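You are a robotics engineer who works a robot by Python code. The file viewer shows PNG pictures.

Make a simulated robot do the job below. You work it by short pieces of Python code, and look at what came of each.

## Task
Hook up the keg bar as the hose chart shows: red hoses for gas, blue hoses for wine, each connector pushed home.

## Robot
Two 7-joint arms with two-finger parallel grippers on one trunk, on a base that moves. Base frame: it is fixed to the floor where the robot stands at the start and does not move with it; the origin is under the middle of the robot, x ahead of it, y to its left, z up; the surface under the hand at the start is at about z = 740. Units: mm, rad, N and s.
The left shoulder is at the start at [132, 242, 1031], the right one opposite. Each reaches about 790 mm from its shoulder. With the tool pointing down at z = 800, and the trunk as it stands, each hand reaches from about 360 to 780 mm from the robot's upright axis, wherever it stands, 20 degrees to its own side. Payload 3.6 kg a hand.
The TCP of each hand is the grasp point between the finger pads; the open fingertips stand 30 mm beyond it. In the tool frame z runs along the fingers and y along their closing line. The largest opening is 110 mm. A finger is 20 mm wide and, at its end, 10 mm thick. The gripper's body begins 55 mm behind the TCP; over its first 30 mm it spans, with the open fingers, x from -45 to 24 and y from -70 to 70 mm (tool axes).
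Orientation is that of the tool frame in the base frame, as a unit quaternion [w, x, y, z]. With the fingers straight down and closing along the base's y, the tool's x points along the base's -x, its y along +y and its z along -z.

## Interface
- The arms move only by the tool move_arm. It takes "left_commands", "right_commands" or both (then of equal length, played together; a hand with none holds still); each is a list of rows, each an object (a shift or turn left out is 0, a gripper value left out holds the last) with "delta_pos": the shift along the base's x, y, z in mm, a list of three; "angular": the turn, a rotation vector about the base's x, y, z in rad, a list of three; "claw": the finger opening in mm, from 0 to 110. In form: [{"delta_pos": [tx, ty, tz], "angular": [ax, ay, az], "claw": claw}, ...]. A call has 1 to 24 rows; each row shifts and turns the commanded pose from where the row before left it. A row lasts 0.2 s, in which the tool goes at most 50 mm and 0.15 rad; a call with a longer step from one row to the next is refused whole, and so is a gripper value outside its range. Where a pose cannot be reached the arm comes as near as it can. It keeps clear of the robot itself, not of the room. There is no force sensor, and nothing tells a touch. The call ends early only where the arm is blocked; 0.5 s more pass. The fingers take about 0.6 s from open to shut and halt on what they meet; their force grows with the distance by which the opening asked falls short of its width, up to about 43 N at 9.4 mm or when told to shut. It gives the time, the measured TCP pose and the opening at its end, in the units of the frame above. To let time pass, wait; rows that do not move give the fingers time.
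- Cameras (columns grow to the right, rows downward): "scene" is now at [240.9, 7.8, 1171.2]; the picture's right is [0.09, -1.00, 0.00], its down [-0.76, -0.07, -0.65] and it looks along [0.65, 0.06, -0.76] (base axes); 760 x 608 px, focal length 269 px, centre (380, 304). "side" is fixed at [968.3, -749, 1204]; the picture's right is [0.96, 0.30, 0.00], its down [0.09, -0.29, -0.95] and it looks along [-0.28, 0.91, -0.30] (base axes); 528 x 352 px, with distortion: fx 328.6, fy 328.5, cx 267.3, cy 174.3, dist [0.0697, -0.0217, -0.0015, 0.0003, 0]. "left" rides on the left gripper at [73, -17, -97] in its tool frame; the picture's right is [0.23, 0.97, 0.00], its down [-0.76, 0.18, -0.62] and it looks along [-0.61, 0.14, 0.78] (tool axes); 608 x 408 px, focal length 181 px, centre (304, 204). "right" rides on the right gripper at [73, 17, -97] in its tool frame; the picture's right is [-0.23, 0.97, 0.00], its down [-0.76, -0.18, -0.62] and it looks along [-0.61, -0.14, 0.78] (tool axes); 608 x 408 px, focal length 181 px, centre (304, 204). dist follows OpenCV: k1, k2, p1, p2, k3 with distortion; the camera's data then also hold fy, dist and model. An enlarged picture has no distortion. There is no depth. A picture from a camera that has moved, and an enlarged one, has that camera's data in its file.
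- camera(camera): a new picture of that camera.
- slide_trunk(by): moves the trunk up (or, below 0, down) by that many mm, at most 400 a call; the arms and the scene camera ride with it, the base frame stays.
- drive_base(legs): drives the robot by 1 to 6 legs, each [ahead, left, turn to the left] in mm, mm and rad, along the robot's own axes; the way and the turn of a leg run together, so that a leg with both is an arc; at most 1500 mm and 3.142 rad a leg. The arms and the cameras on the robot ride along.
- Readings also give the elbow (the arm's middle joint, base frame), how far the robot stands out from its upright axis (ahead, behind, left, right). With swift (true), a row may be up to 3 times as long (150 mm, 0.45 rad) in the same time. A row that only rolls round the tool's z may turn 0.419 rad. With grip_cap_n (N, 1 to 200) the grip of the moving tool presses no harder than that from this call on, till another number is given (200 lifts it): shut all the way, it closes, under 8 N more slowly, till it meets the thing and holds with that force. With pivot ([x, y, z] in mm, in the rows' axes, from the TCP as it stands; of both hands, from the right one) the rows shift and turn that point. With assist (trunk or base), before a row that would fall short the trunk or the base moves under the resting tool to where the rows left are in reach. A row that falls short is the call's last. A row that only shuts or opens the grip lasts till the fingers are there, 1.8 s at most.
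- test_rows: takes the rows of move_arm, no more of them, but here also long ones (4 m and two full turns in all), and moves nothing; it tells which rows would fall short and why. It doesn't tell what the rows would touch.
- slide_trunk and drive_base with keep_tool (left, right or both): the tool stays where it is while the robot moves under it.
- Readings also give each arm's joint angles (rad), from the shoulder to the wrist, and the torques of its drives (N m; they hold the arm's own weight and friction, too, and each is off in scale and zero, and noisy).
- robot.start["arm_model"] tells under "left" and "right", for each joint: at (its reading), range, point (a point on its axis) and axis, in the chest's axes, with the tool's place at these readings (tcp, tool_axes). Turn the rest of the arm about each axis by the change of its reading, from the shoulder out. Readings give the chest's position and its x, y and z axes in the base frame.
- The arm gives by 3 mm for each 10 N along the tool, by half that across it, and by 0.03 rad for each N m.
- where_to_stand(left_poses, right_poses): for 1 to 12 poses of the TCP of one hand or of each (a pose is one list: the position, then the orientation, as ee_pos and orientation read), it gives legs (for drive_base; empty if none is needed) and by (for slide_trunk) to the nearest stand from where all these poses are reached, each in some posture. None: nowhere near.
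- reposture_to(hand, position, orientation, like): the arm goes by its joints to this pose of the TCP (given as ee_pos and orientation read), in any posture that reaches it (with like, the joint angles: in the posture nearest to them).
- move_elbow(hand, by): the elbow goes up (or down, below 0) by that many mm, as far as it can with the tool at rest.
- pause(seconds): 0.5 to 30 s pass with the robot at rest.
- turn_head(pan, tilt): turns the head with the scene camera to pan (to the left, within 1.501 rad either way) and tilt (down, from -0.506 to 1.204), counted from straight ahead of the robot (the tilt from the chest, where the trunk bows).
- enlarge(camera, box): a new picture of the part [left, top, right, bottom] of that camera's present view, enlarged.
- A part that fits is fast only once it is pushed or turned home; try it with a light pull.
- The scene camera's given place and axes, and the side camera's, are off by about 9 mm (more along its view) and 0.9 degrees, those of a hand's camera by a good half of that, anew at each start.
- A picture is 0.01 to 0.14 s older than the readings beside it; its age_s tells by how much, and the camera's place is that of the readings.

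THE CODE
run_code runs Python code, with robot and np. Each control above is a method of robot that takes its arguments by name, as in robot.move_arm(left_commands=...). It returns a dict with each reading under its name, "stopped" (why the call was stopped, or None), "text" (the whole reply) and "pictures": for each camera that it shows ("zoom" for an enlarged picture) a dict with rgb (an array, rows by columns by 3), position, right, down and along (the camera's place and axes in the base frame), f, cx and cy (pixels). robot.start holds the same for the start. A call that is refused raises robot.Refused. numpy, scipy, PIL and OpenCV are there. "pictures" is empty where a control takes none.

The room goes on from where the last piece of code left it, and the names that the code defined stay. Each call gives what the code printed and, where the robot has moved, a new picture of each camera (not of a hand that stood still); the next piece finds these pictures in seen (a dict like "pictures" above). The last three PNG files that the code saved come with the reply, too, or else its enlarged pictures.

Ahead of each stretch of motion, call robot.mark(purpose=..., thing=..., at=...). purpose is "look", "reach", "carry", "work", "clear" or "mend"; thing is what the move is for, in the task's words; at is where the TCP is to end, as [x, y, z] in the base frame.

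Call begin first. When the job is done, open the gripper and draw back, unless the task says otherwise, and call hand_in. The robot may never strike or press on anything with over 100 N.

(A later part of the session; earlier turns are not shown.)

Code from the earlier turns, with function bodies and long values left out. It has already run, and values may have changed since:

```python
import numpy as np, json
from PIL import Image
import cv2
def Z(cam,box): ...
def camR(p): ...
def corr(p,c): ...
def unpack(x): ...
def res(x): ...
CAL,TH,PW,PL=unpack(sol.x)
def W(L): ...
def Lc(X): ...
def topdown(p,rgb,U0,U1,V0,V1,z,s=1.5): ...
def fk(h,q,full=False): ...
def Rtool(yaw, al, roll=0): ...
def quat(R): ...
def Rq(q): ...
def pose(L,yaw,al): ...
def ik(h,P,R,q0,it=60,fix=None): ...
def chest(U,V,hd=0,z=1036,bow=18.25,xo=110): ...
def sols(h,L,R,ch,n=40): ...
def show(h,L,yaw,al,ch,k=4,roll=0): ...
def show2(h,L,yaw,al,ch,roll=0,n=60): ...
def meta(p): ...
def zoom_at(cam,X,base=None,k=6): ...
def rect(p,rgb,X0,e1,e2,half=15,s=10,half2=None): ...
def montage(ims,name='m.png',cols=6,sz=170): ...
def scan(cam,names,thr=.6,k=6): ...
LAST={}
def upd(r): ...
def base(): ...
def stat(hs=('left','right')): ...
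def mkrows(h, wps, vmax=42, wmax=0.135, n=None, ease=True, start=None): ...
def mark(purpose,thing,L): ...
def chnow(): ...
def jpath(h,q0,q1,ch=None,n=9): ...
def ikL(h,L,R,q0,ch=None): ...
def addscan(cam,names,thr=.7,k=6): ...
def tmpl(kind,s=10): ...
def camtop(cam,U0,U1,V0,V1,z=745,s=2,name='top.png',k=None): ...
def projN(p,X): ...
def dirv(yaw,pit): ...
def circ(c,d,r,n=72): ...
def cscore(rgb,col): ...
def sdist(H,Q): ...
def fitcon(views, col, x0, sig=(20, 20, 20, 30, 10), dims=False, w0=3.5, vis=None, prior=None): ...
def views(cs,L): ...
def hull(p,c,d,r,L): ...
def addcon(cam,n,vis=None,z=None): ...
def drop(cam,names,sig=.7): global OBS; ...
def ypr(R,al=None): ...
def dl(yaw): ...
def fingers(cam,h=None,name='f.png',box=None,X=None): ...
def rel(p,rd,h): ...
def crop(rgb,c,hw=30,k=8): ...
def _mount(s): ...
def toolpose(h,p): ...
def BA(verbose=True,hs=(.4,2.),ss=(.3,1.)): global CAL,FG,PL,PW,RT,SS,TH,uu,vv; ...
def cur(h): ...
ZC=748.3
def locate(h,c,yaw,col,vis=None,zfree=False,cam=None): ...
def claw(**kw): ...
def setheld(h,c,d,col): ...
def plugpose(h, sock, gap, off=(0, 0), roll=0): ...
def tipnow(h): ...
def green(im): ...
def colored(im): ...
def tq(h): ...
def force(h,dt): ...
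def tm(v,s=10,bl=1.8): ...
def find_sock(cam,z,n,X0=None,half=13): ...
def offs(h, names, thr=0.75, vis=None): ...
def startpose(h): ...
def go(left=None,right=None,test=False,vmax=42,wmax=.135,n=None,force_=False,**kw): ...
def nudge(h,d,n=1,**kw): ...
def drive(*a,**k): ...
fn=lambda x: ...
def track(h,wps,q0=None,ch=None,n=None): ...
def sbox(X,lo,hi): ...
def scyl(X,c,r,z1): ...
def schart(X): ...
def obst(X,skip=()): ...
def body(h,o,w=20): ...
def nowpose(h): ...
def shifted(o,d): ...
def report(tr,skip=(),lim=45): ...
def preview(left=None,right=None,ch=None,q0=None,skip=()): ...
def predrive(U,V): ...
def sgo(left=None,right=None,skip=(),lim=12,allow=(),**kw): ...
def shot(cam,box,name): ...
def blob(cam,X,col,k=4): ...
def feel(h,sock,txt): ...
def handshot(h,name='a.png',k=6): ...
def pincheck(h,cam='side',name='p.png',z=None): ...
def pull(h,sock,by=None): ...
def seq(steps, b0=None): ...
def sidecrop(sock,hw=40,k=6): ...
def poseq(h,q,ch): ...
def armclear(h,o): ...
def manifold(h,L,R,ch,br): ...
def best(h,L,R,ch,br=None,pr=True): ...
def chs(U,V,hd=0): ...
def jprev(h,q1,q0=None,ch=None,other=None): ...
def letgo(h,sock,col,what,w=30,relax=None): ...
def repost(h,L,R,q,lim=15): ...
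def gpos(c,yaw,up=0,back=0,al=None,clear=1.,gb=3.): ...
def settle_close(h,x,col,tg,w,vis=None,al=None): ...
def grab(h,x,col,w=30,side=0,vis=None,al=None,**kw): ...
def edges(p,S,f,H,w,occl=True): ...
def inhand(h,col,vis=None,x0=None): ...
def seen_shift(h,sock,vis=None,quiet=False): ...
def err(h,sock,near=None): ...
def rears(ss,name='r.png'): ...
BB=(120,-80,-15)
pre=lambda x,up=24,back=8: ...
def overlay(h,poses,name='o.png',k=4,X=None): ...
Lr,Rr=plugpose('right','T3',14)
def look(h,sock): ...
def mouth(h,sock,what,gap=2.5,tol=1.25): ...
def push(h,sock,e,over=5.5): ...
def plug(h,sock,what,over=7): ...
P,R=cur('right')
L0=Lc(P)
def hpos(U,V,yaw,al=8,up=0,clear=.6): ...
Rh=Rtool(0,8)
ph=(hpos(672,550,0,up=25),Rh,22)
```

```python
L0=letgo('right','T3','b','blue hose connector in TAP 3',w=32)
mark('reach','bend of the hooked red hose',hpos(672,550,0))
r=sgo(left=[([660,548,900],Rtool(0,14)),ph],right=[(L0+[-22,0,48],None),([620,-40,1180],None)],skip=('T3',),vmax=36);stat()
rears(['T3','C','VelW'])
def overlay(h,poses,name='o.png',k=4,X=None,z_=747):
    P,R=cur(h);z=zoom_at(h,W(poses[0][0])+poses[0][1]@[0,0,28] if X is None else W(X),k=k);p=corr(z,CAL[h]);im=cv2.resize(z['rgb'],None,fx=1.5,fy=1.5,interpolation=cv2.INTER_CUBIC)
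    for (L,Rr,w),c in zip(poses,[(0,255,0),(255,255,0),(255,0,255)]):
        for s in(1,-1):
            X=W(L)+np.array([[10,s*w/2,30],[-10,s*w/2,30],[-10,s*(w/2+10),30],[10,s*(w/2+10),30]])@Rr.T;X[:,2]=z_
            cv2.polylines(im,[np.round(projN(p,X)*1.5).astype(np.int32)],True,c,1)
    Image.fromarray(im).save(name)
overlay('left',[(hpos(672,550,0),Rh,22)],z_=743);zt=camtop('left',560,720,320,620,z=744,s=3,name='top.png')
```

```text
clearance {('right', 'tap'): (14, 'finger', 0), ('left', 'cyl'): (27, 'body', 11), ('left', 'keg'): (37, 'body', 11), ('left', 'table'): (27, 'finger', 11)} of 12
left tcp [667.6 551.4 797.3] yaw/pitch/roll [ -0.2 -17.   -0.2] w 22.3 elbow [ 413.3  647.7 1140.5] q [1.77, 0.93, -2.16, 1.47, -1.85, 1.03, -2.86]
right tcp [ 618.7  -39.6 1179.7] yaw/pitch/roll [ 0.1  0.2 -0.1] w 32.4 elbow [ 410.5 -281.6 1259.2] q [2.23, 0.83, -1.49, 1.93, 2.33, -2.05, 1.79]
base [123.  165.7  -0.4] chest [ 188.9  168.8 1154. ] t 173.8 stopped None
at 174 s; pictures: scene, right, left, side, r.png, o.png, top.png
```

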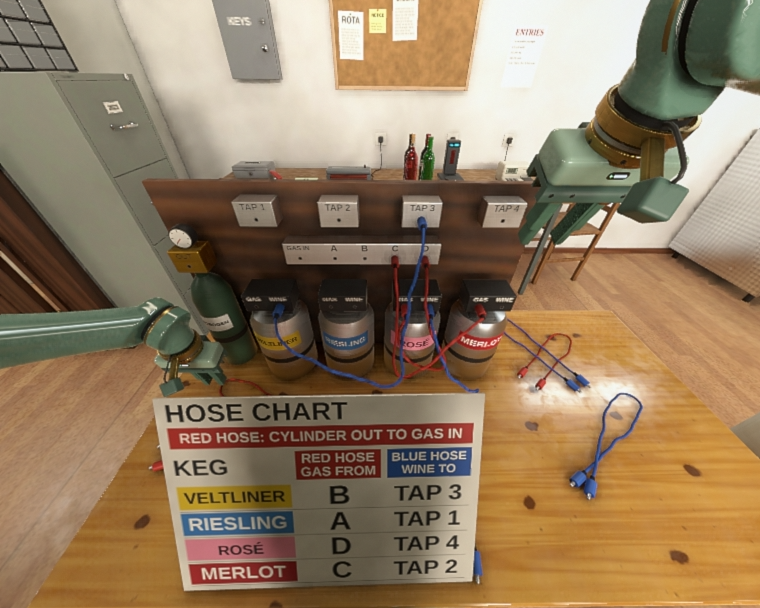

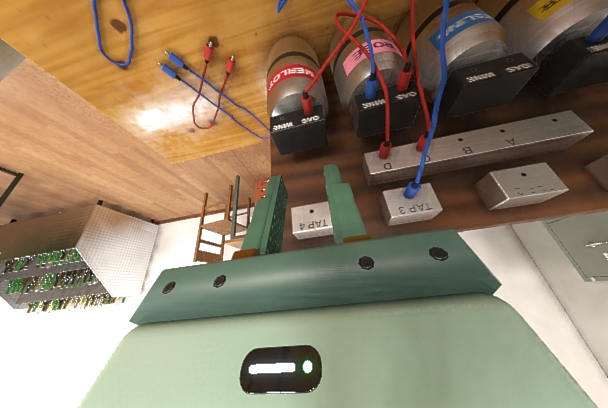

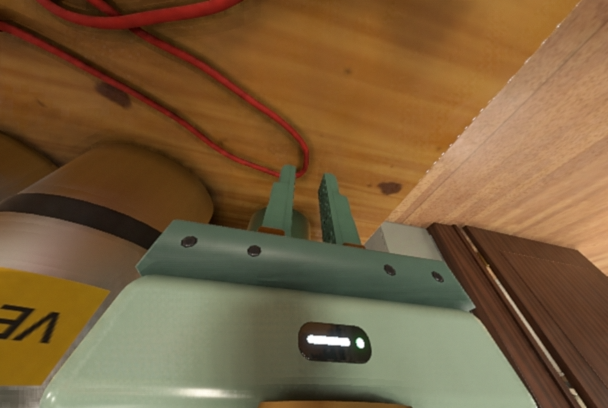

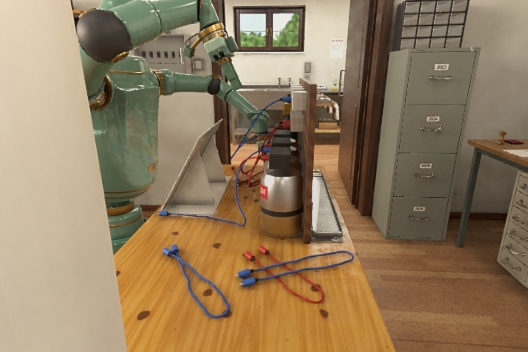

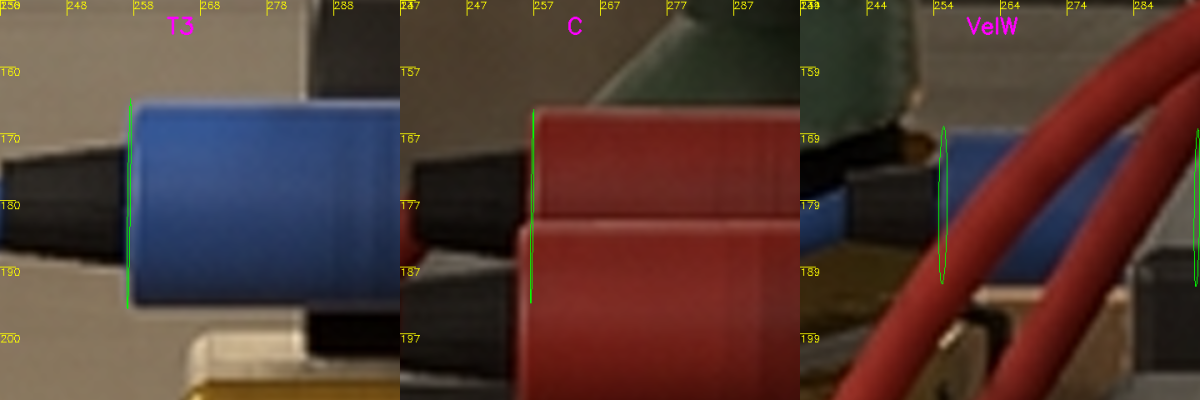

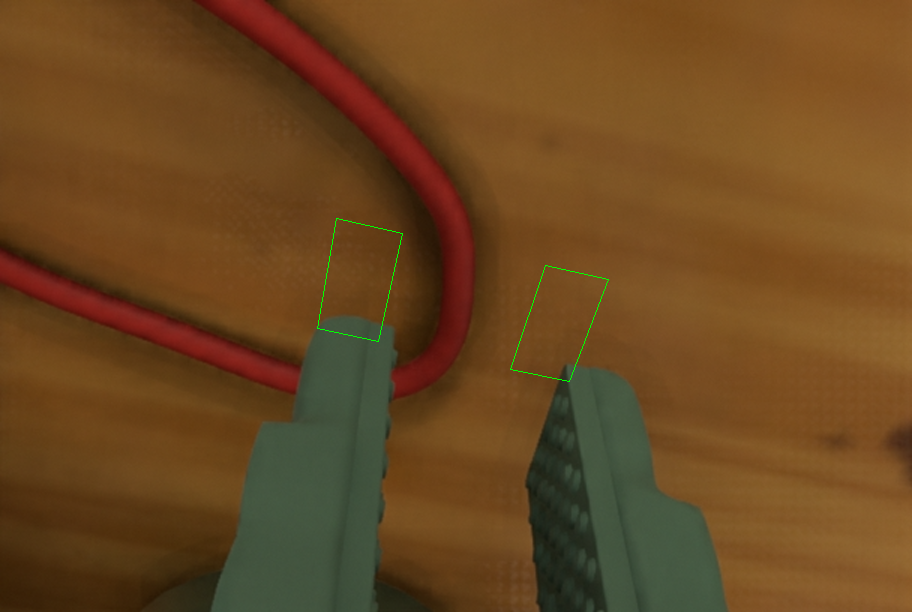

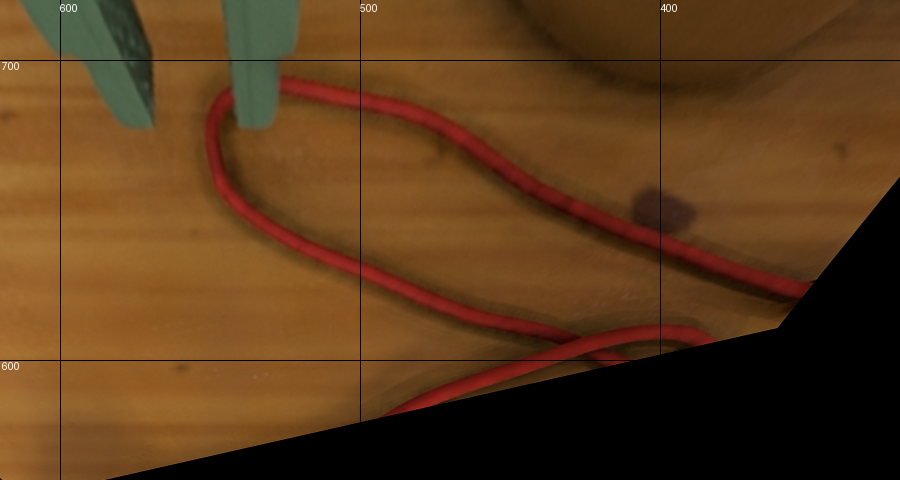

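```python
tg=hpos(671,548.5,0);r=sgo(left=[(tg,Rh,20)],vmax=13,allow=[('left','table')]);P,R=cur('left');e=Lc(P)-tg;print(e)
if e[2]>1.2: nudge('left',[0,0,-e[2]*.8]);print(Lc(cur('left')[0])-tg)
claw(left=0);print('width',LAST['left_gripper_width']);handshot('left')
if LAST['left_gripper_width']>2:
    mark('carry','hooked red hose out of the gap',[615,460,1090])
    r=sgo(left=[([662,535,840],None),([632,475,960],None),([615,460,1090],None)],vmax=26);stat(['left'])
    zb=shot('side',[190,80,300,210],'b.png');zc=shot('scene',[100,200,340,480],'c.png')
```

```text
clearance {('left', 'table'): (2, 'finger', 1), ('left', 'cyl'): (27, 'body', 0), ('left', 'keg'): (36, 'body', 1)} of 2
[0.8 0.7 1.3]
[ 1.9  1.8 -0.3]
width 4.2
clearance {('left', 'table'): (22, 'finger', 0), ('left', 'cyl'): (28, 'body', 0), ('left', 'keg'): (26, 'body', 3), ('left', 'chart'): (25, 'cam', 7)} of 17
left tcp [ 614.1  459.5 1091.2] yaw/pitch/roll [ -0.1 -17.2  -0.1] w 4.1 elbow [ 371.5  650.2 1270.8] q [2.44, 0.96, -2.06, 1.87, -1.82, 1.76, -2.87]
base [123.1 165.6  -0.4] chest [ 187.3  168.7 1159. ] t 179.2 stopped None
at 181 s; pictures: scene, left, side, a.png, b.png, c.png
```

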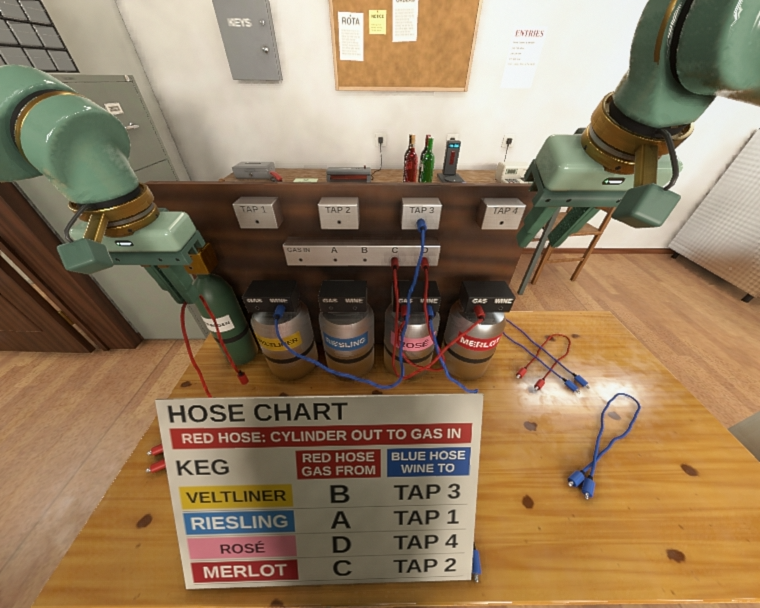

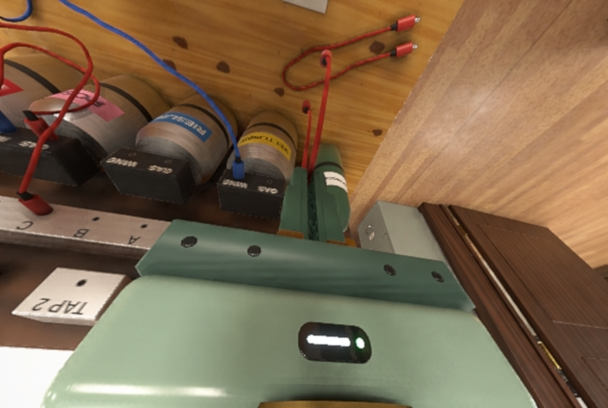

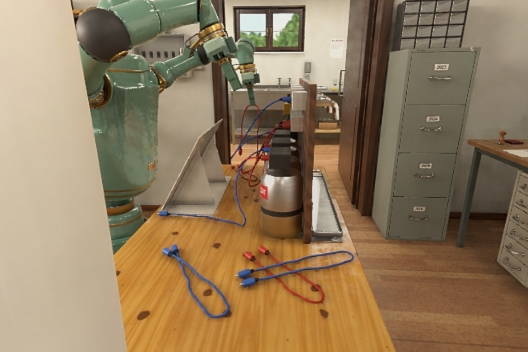

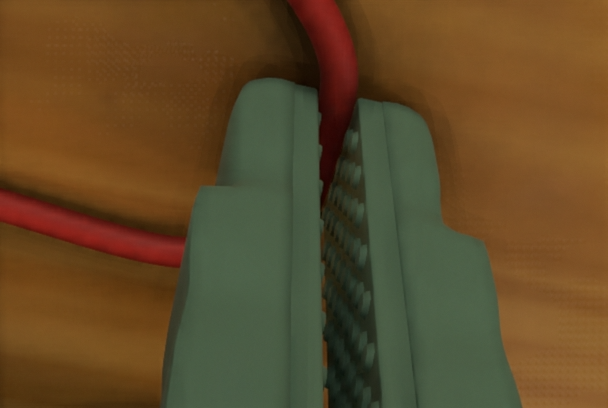

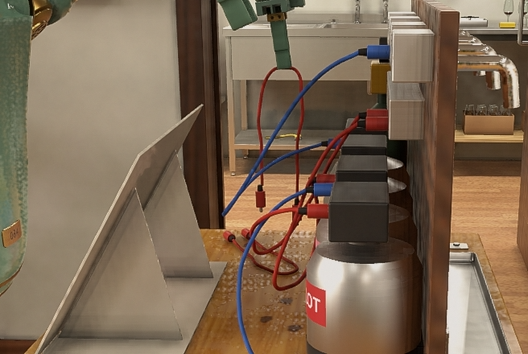

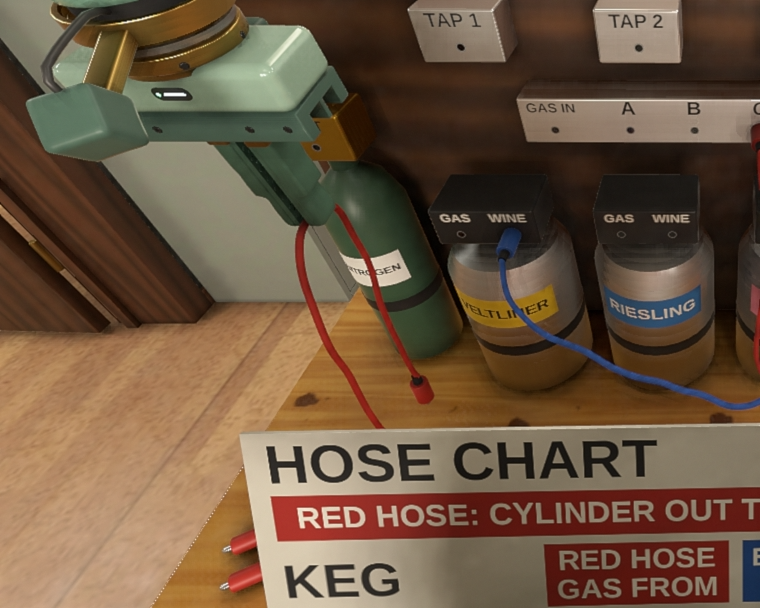

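```python
lay=[([600,-110,1150],Rtool(65,8)),([640,-137,1040],Rtool(80,8)),([638,-137,1005],None),([590,-128,975],None),([500,-112,920],None),([425,-99,840],None),([390,-93,792],None)]
for B_ in((120,-80,-15),(120,-110,-12),(115,-165,0)):
    print(B_);seq([dict(left=[([600,440,1200],None),([570,400,1300],Rtool(30,15))],right=[([620,-90,1120],None)]),('drive',)+B_,dict(left=lay)])
```

```text
(120, -80, -15)
0 left ok [2.9, 0.61, -2.1, 1.6, -1.69, 2.16, -2.58] elbow [ 330.  568. 1397.] margin 0.0 j 7 |q6| 1.8
0 right ok [2.05, 1.01, -1.47, 2.05, 2.13, -1.94, 1.67] elbow [ 385. -323. 1215.] margin 0.46 j 4 |q6| 1.94
  clearance {} of 14
1 drive clearance {} of 20
2 left ok [1.7, 0.08, -2.2, 2.17, -2.31, 1.42, 0.28] elbow [ 565.   57. 1124.] margin 0.1 j 1 |q6| 1.42
  clearance {('left', 'table'): (22, 'finger', 36), ('left', 'chart'): (36, 'fore', 36)} of 37
(120, -110, -12)
0 left ok [2.9, 0.61, -2.1, 1.6, -1.69, 2.16, -2.58] elbow [ 330.  568. 1397.] margin 0.0 j 7 |q6| 1.8
0 right ok [2.05, 1.01, -1.47, 2.05, 2.13, -1.94, 1.67] elbow [ 385. -323. 1215.] margin 0.46 j 4 |q6| 1.94
  clearance {} of 14
1 drive clearance {} of 20
2 left ok [1.7, 0.12, -2.22, 2.22, -2.35, 1.42, 0.25] elbow [ 559.   62. 1124.] margin 0.1 j 1 |q6| 1.42
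  clearance {('left', 'table'): (22, 'finger', 36), ('left', 'chart'): (34, 'fore', 36)} of 37
(115, -165, 0)
0 left ok [2.9, 0.61, -2.1, 1.6, -1.69, 2.16, -2.58] elbow [ 330.  568. 1397.] margin 0.0 j 7 |q6| 1.8
0 right ok [2.05, 1.01, -1.47, 2.05, 2.13, -1.94, 1.67] elbow [ 385. -323. 1215.] margin 0.46 j 4 |q6| 1.94
  clearance {} of 14
1 drive clearance {('right', 'pillar'): (30, 'upper', 19)} of 20
2 left ok [1.74, 0.11, -2.24, 2.2, -2.34, 1.39, 0.04] elbow [ 510.   92. 1134.] margin 0.1 j 1 |q6| 1.39
  clearance {('right', 'pillar'): (30, 'upper', 0), ('left', 'table'): (22, 'finger', 36), ('left', 'chart'): (36, 'fore', 36)} of 37
at 181 s; pictures: none, as the robot has not moved
```

```python
mark('carry','red hose onto the open table',lay[-1][0])
r=sgo(left=[([605,440,1190],Rtool(15,12)),([570,400,1300],Rtool(35,15))],right=[([620,-90,1120],None)],vmax=34)
r=drive(*BB)
r=sgo(left=lay,vmax=26,wmax=.1);stat()
zb=shot('side',[130,150,310,300],'b.png');zt=camtop('scene',340,740,-330,40,z=747,s=2,name='top.png')
```

```text
clearance {} of 12
clearance {('left', 'chart'): (-1, 'fore', 35), ('left', 'table'): (22, 'finger', 35)} of 36
Traceback (most recent call last):
  File "code90", line 5, in <module>
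    r=sgo(left=lay,vmax=26,wmax=.1);stat()
  File "code45", line 7, in sgo
    if bad: raise RuntimeError(f'too close: {bad}')
            ^^^^^^^^^^^^^^^^^^^^^^^^^^^^^^^^^^^^^^^
RuntimeError: too close: {('left', 'chart'): (-1, 'fore', 35)}
at 189 s; pictures: scene, right, left, side
```

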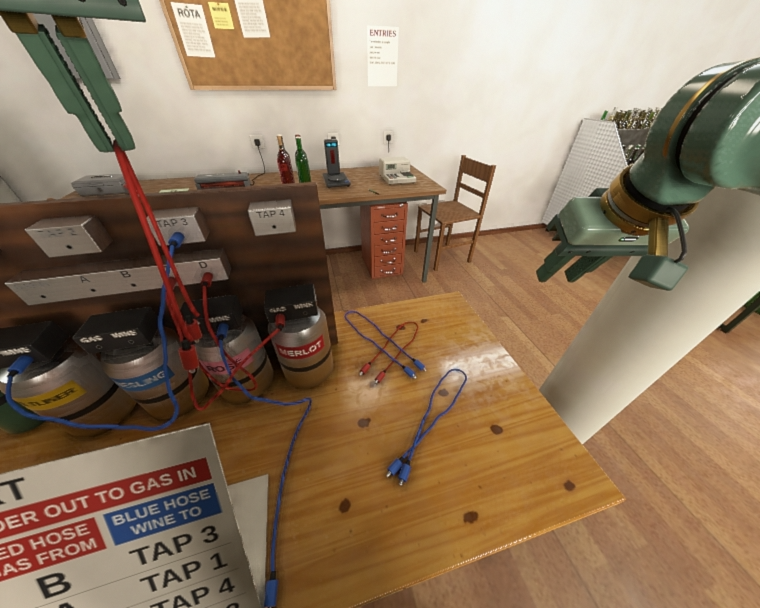

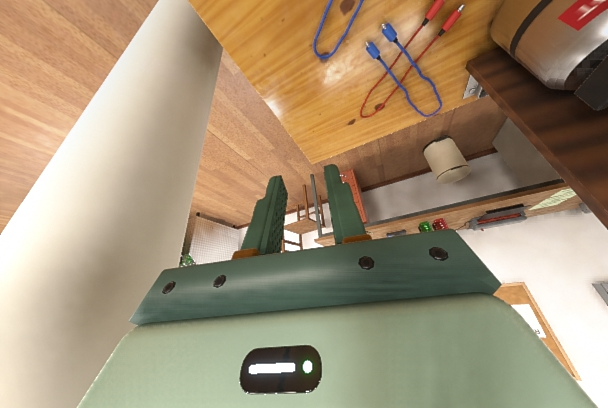

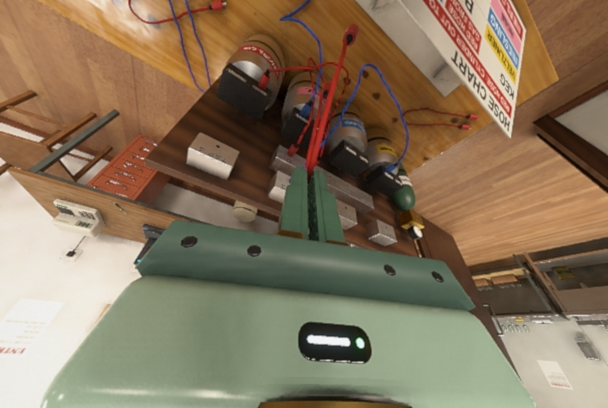

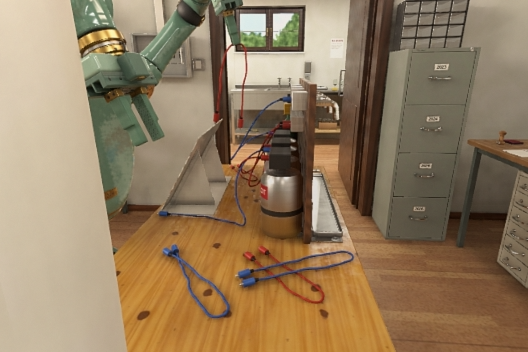

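```python
stat();lay0=[([610,-100,1270],Rtool(55,8)),([635,-135,1120],Rtool(75,8)),([640,-137,1050],Rtool(80,8))];lay1=[([638,-137,1005],None),([590,-128,975],None),([500,-114,920],None),([425,-103,840],None),([390,-98,792],None)]
seq([dict(left=lay0),dict(left=lay1)])
seq([dict(left=lay0),dict(elbow=('left',35)),dict(left=lay1)])
```

```text
left tcp [ 610.1   34.1 1298.7] yaw/pitch/roll [ 20.2 -10.    0.1] w 4.1 elbow [ 439.   256.1 1386.2] q [2.83, 0.63, -1.99, 1.59, -1.83, 2.28, -2.54]
right tcp [ 537.6 -453.5 1120.3] yaw/pitch/roll [-14.6   0.2   0. ] w 32.4 elbow [ 250.6 -621.2 1215. ] q [2.06, 1.01, -1.47, 2.05, 2.14, -1.94, 1.66]
base [121.8 -76.2 -14.8] chest [ 182.2  -93.9 1157.1] t 188.4 stopped None
0 left ok [2.11, 0.27, -1.81, 1.47, -1.9, 1.96, -0.99] elbow [ 558.  115. 1256.] margin 0.17 j 1 |q6| 1.96
  clearance {} of 21
1 left ok [1.53, 0.18, -2.04, 2.16, -2.48, 1.68, 0.09] elbow [ 561.   86. 1073.] margin 0.34 j 4 |q6| 1.68
  clearance {('left', 'chart'): (1, 'fore', 18), ('left', 'table'): (22, 'finger', 18)} of 19
0 left ok [2.11, 0.27, -1.81, 1.47, -1.9, 1.96, -0.99] elbow [ 558.  115. 1256.] margin 0.17 j 1 |q6| 1.96
  clearance {} of 21
1 elbow [ 544.3  107.1 1288.6] [2.24, 0.23, -2.0, 1.47, -1.66, 1.78, -0.95]
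2 left ok [1.71, 0.07, -2.2, 2.16, -2.29, 1.41, 0.28] elbow [ 564.   52. 1126.] margin 0.34 j 4 |q6| 1.41
  clearance {('left', 'table'): (22, 'finger', 18), ('left', 'chart'): (40, 'fore', 18)} of 19
at 194 s; pictures: none, as the robot has not moved
```

```python
r=sgo(left=lay0,vmax=30,wmax=.12)
r=upd(robot.move_elbow(hand='left',by=35))
r=sgo(left=lay1,vmax=26);stat()
zb=shot('side',[130,150,310,300],'b.png');zt=camtop('scene',340,740,-330,40,z=747,s=2,name='top.png')
```

```text
clearance {} of 21
clearance {('left', 'chart'): (33, 'fore', 18), ('left', 'table'): (22, 'finger', 18)} of 19
left tcp [390.2 -99.1 790.8] yaw/pitch/roll [ 80.  -16.8  -0.1] w 4.1 elbow [ 562.6   59.5 1116.1] q [1.66, 0.09, -2.17, 2.14, -2.33, 1.46, 0.24]
right tcp [ 537.5 -453.7 1120.2] yaw/pitch/roll [-14.6   0.2   0. ] w 32.4 elbow [ 248.8 -615.5 1216.4] q [2.04, 1.01, -1.47, 2.05, 2.12, -1.93, 1.65]
base [121.8 -75.7 -14.8] chest [ 180.3  -92.1 1163.4] t 209.8 stopped None
at 210 s; pictures: scene, left, side, b.png, top.png
```

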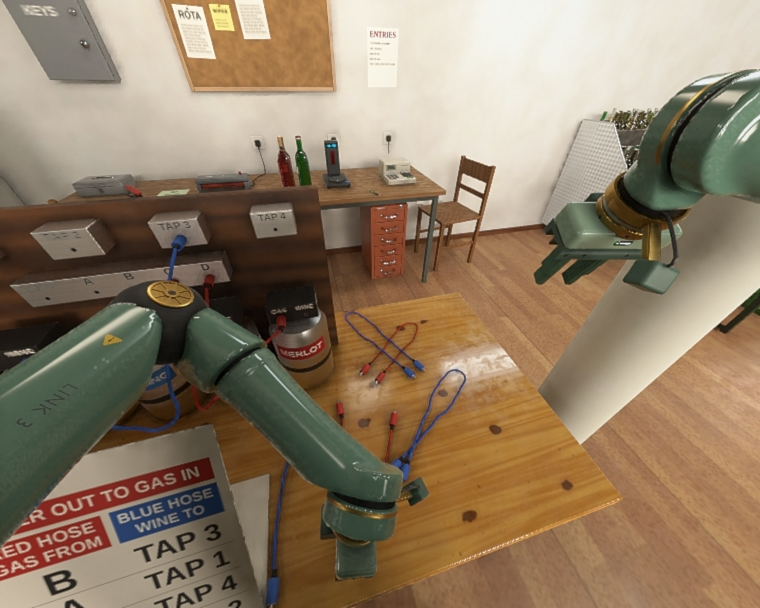

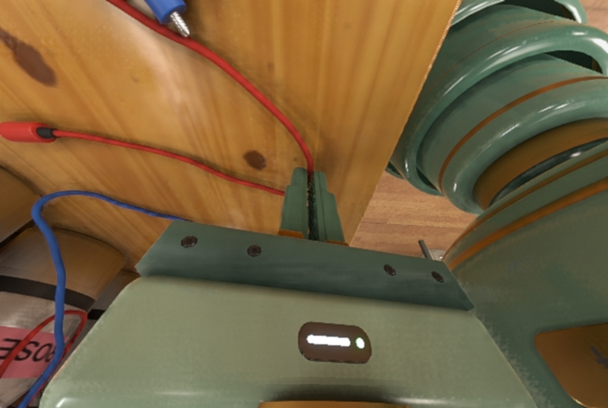

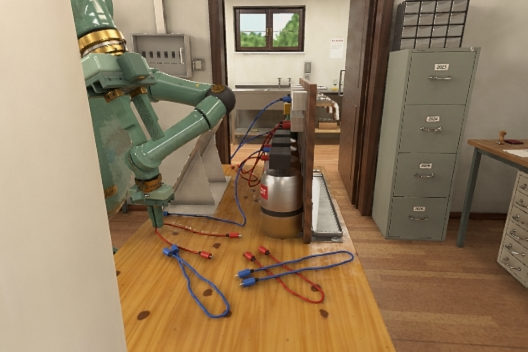

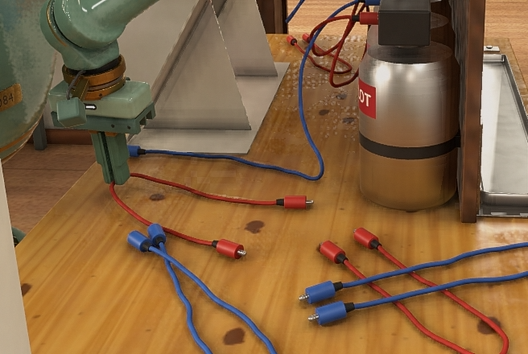

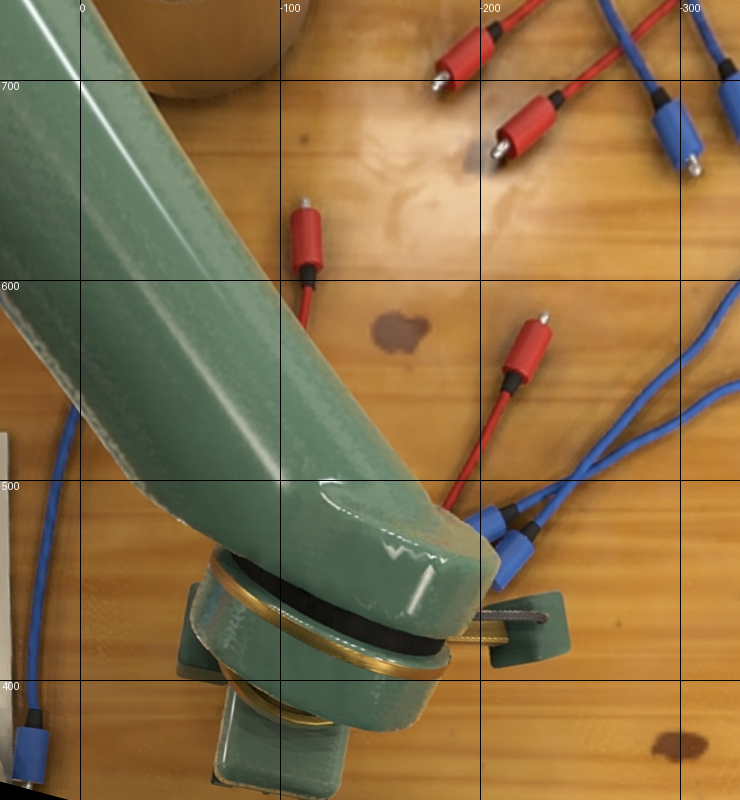

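```python
stat()
import inspect
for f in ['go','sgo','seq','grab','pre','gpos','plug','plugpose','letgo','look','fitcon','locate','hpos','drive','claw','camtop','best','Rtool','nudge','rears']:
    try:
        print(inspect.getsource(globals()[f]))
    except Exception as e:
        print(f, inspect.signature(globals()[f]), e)
```

```text
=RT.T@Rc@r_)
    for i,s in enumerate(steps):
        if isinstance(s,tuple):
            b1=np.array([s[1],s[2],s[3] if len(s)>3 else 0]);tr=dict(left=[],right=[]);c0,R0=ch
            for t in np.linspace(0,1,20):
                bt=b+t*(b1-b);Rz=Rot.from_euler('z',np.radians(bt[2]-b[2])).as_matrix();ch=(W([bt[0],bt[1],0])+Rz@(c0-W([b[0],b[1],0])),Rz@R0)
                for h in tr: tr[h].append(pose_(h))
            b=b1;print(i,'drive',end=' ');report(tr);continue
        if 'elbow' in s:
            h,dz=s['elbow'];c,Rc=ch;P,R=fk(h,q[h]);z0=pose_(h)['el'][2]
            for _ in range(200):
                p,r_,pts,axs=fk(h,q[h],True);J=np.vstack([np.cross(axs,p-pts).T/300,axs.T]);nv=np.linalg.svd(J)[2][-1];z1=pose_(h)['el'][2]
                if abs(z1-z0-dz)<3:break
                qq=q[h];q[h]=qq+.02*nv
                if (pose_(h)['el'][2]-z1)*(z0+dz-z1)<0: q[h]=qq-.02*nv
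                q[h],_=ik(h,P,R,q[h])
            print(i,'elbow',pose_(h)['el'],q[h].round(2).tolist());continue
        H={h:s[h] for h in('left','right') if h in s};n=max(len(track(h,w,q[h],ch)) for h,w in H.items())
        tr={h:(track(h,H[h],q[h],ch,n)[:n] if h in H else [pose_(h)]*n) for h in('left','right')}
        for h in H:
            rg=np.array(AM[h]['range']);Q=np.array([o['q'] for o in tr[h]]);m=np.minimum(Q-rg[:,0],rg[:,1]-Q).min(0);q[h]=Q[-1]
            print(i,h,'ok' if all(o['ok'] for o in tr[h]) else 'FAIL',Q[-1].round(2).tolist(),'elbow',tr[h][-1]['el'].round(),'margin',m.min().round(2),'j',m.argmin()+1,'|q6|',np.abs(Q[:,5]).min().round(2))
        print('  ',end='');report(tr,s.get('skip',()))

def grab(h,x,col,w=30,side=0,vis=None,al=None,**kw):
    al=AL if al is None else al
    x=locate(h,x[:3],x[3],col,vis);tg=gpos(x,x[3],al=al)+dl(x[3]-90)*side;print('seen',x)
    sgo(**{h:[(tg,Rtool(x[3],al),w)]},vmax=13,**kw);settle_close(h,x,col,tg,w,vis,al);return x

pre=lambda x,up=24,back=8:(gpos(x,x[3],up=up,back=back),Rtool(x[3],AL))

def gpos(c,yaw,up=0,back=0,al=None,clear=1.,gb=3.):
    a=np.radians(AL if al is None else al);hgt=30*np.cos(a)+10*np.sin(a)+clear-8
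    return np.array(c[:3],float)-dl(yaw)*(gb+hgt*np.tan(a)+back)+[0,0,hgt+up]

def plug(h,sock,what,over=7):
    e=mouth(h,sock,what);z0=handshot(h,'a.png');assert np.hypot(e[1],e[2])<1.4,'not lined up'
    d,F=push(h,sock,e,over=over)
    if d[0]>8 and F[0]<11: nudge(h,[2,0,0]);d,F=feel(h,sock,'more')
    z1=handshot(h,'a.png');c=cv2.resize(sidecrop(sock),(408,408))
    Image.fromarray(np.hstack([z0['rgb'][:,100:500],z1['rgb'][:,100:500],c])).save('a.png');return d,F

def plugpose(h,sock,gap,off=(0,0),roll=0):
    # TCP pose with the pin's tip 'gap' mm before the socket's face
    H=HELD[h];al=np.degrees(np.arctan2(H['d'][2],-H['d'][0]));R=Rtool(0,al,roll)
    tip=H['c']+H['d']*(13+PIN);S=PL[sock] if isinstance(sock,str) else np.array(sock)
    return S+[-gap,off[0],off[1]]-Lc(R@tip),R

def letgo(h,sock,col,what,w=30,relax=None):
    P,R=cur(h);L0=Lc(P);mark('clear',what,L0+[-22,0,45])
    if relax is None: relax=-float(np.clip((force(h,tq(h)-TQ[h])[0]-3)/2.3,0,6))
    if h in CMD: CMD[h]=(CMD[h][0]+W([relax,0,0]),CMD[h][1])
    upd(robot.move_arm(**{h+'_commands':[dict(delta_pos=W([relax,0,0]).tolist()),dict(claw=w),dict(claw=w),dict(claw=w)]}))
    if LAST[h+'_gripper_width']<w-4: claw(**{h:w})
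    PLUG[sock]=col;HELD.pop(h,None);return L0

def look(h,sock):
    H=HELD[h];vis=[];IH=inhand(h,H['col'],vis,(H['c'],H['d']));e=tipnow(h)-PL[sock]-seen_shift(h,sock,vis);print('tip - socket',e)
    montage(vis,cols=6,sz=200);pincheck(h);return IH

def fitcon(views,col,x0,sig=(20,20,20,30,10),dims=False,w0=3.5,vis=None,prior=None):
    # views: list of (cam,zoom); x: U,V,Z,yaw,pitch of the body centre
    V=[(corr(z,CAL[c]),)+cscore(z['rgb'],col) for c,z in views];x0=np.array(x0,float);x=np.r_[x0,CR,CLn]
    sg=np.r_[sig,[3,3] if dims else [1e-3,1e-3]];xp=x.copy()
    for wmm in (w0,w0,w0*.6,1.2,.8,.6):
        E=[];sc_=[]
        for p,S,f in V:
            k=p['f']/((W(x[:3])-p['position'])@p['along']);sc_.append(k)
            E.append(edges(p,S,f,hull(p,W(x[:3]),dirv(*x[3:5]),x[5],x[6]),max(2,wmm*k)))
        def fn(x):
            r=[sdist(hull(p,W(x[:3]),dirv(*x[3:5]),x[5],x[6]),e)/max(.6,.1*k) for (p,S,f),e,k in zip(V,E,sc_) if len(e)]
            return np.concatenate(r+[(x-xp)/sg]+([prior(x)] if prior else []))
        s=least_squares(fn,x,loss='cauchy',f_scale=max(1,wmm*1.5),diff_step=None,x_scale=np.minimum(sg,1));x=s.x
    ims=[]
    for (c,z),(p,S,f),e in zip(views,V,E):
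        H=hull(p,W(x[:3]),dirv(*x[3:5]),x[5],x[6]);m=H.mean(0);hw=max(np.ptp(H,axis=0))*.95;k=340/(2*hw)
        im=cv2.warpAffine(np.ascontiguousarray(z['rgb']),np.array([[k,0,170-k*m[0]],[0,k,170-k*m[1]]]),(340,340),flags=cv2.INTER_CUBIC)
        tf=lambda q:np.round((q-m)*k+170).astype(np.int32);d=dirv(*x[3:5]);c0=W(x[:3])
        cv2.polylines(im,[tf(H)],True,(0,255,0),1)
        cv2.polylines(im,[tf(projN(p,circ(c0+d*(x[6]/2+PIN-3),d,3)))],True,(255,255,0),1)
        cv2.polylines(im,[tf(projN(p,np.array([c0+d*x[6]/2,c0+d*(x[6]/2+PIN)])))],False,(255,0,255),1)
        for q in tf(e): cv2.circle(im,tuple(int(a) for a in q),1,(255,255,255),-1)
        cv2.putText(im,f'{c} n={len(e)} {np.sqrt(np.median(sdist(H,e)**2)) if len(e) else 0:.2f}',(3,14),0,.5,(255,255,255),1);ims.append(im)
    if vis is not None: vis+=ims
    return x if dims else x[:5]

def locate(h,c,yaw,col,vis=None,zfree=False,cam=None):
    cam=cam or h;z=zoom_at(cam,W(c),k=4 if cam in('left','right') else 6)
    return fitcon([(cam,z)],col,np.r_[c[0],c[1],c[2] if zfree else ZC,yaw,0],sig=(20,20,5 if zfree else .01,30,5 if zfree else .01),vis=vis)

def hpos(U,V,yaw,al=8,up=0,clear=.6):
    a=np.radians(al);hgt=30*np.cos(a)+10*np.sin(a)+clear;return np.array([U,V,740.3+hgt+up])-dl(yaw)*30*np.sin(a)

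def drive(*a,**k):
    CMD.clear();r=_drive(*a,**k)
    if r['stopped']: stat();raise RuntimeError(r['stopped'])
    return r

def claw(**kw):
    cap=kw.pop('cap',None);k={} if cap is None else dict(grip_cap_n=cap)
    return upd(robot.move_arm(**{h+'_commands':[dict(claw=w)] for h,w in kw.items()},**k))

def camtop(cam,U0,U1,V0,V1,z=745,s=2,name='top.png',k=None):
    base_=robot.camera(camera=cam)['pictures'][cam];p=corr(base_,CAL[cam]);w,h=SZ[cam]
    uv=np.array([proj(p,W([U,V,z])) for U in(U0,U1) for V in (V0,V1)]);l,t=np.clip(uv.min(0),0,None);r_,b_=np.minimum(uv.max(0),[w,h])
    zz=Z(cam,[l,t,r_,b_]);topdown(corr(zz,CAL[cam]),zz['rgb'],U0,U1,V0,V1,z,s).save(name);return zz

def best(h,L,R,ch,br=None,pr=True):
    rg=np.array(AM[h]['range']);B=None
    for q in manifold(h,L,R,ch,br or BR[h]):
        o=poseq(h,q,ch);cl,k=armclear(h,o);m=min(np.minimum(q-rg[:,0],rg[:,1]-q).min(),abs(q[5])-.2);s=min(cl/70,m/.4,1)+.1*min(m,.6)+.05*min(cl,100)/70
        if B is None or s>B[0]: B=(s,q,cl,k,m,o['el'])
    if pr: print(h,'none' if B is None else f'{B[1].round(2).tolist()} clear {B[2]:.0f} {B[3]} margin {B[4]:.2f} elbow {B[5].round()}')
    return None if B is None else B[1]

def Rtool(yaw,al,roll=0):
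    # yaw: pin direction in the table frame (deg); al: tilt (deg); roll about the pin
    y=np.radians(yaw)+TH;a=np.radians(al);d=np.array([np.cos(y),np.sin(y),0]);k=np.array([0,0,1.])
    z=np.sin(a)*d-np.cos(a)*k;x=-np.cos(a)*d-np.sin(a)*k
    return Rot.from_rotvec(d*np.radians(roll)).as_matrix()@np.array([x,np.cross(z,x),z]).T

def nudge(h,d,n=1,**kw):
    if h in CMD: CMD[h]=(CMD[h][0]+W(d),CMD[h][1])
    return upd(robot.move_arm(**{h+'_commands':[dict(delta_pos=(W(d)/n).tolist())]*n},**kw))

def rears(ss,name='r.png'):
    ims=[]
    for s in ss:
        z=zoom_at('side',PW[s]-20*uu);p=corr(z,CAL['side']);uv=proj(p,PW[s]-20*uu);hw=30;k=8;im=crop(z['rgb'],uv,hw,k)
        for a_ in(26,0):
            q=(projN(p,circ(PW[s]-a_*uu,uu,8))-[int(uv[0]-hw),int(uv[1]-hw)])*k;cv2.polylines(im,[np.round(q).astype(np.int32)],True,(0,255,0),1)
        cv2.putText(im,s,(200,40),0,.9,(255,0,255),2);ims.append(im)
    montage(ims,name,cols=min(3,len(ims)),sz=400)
at 210 s; pictures: none, as the robot has not moved
```

```python
stat()
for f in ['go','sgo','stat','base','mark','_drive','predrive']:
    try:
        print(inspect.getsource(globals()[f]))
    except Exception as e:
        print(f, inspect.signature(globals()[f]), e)
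```

```text
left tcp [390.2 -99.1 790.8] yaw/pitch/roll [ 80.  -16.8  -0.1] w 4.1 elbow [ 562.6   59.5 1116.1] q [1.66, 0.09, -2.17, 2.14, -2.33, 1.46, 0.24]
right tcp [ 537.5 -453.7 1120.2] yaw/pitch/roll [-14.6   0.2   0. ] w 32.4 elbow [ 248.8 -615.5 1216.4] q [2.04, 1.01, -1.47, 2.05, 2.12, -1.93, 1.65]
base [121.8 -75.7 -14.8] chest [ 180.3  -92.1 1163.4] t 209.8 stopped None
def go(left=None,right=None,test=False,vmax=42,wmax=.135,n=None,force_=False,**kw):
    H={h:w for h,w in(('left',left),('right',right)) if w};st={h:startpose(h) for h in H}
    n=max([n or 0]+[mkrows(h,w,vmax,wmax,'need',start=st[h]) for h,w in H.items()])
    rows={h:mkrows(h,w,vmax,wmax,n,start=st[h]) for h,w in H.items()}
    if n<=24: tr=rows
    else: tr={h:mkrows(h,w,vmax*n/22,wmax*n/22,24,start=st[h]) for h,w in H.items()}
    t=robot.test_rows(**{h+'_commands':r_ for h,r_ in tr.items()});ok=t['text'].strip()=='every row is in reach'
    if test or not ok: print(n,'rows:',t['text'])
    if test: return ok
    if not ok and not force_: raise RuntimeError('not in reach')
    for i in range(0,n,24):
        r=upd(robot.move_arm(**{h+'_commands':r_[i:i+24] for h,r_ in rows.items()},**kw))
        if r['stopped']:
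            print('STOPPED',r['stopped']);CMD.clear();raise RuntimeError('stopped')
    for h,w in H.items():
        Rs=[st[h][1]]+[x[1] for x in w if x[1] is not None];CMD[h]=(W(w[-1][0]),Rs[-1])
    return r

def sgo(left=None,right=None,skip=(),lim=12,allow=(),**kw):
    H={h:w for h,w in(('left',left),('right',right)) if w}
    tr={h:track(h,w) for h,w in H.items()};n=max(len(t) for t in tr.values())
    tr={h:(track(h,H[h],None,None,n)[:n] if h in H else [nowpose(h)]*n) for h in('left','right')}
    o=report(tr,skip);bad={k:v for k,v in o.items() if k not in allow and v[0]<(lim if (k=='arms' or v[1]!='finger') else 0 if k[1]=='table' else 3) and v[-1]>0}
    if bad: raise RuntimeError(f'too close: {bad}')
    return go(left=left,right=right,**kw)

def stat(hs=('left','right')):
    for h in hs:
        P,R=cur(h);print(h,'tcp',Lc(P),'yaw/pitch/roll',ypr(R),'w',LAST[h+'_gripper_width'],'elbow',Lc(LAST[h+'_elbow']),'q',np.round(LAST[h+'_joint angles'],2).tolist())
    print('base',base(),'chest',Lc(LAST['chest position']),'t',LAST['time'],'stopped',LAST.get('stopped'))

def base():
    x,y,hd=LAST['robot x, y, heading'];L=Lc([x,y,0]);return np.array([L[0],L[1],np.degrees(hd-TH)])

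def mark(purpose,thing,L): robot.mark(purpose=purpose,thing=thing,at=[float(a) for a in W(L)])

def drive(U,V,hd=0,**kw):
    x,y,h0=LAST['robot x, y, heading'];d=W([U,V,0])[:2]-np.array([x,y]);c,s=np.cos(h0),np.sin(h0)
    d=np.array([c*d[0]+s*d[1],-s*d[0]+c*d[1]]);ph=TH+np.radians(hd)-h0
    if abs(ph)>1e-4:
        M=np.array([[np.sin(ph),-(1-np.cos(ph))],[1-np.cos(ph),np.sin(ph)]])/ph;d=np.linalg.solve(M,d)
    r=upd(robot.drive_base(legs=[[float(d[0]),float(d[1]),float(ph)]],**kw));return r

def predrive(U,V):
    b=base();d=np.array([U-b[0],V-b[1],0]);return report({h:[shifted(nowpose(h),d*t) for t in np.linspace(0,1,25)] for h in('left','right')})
at 210 s; pictures: none, as the robot has not moved
```

```python
camtop('scene',320,1000,-620,120,z=745,s=1.3,name='top.png')
Image.fromarray(robot.camera(camera='scene')['pictures']['scene']['rgb']).save('s1.png')
Image.fromarray(Z('side',[0,0,528,352])['rgb']).save('s2.png')
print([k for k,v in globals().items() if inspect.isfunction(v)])
```

```text
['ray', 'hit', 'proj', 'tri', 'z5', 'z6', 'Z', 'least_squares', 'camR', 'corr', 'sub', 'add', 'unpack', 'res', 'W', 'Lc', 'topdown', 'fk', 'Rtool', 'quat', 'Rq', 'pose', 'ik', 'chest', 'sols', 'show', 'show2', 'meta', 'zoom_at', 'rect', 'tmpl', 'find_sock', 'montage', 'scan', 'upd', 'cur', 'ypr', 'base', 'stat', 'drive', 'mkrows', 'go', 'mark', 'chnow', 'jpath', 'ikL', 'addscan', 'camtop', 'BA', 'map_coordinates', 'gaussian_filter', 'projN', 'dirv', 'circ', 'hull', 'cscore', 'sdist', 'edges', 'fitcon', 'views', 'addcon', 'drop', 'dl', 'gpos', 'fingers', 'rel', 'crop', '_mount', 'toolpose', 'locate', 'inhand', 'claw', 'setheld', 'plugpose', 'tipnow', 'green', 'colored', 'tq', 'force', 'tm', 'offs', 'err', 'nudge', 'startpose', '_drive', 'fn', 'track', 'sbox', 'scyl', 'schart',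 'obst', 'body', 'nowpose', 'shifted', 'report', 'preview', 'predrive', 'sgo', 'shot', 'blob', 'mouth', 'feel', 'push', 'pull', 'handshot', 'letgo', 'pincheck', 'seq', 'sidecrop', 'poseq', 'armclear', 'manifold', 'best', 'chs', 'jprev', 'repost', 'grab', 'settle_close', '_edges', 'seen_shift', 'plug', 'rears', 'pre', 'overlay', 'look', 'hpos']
at 210 s; pictures: top.png, s1.png, s2.png
```

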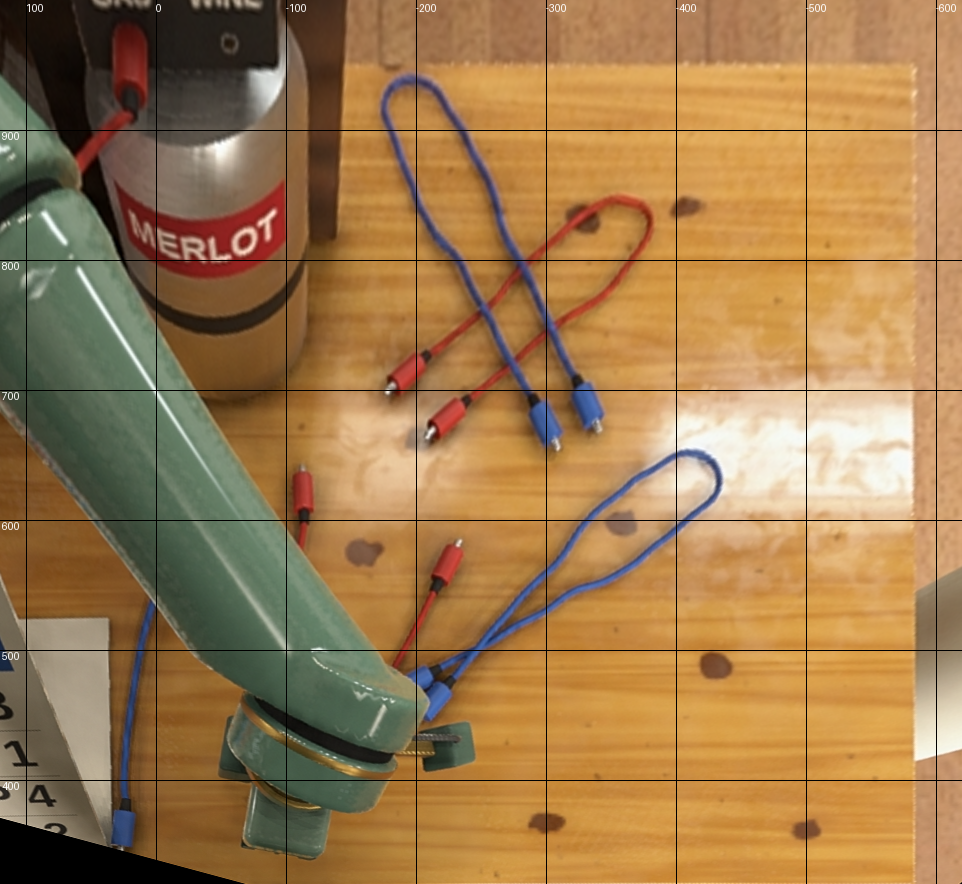

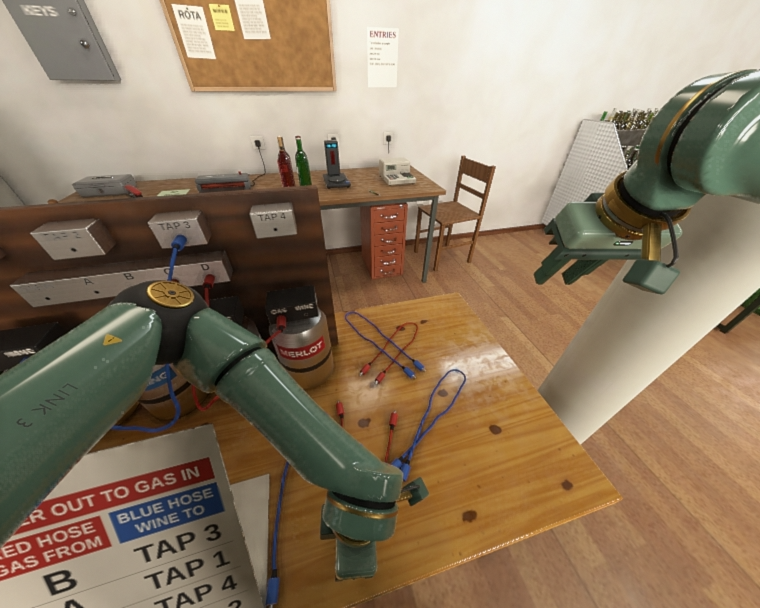

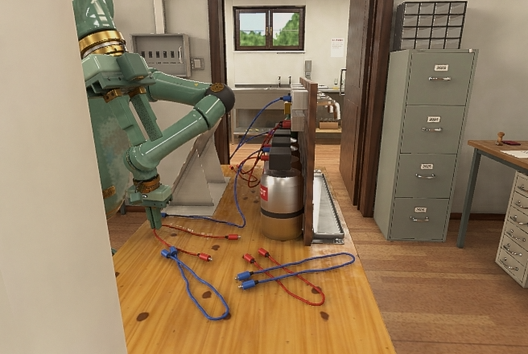

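```python
vis=[]
xI1=fitcon(views(['scene','side'],[622,-113,ZC]),'r',[622,-113,ZC,0,0],vis=vis,w0=5)
xI2=fitcon(views(['scene','side'],[566,-223,ZC]),'r',[566,-223,ZC,-27,0],vis=vis,w0=5)
print(xI1,xI2);montage(vis,cols=4,sz=250)
xI1[2]=xI2[2]=ZC
LR,RR=pre(xI2);LL,RL=pre(xI1)
print(LR,LL)
seq([dict(left=[([392,-99,850],None),([430,-60,900],Rtool(45,20))],right=[([520,-330,960],Rtool(-27,25)),(LR+[0,0,40],RR),(LR,RR)]),
     dict(right=[(gpos(xI2,xI2[3]),RR)]),
     dict(right=[(LR+[-5,-20,30],None),([490,-355,870],Rtool(-20,25))],left=[([520,-90,880],RL),(LL+[0,0,20],RL),(LL,RL)]),
     dict(left=[(gpos(xI1,xI1[3]),RL)])])
```

```text
[ 617.6 -113.   748.4    2.5    0.3] [ 563.2 -223.2  748.2  -26.4   -1. ]
[ 543.2 -213.2  796.7] [ 595.2 -114.   796.7]
0 left ok [2.07, 0.08, -2.14, 2.36, -2.12, 1.55, -0.35] elbow [ 551.   59. 1248.] margin 0.16 j 4 |q6| 1.48
0 right ok [1.44, 0.22, -1.89, 1.82, 1.3, -1.75, 2.53] elbow [ 410. -446. 1060.] margin 0.27 j 4 |q6| 1.75
  clearance {('left', 'chart'): (40, 'fore', 0), ('left', 'table'): (34, 'finger', 0), 'arms': (-1, 19), ('right', 'table'): (27, 'finger', 20)} of 21
1 right ok [1.4, 0.21, -1.9, 1.75, 1.23, -1.68, 2.47] elbow [ 406. -443. 1046.] margin 0.5 j 7 |q6| 1.68
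  clearance {('right', 'table'): (3, 'finger', 1), 'arms': (6, 0)} of 2
2 left ok [1.94, 0.04, -2.49, 1.85, -2.4, 1.08, -1.04] elbow [ 560.   52. 1199.] margin 0.08 j 3 |q6| 1.08
2 right ok [1.6, 0.79, -1.88, 2.29, 1.28, -1.66, 2.24] elbow [ 312. -587. 1119.] margin 0.22 j 4 |q6| 1.66
  clearance {('right', 'table'): (14, 'finger', 0), 'arms': (0, 2), ('left', 'chart'): (40, 'body', 4), ('left', 'table'): (27, 'finger', 16)} of 17
3 left ok [1.87, 0.03, -2.51, 1.78, -2.42, 1.05, -1.04] elbow [ 561.   50. 1178.] margin 0.06 j 3 |q6| 1.05
  clearance {('left', 'table'): (3, 'finger', 1)} of 2
at 210 s; pictures: m.png
```

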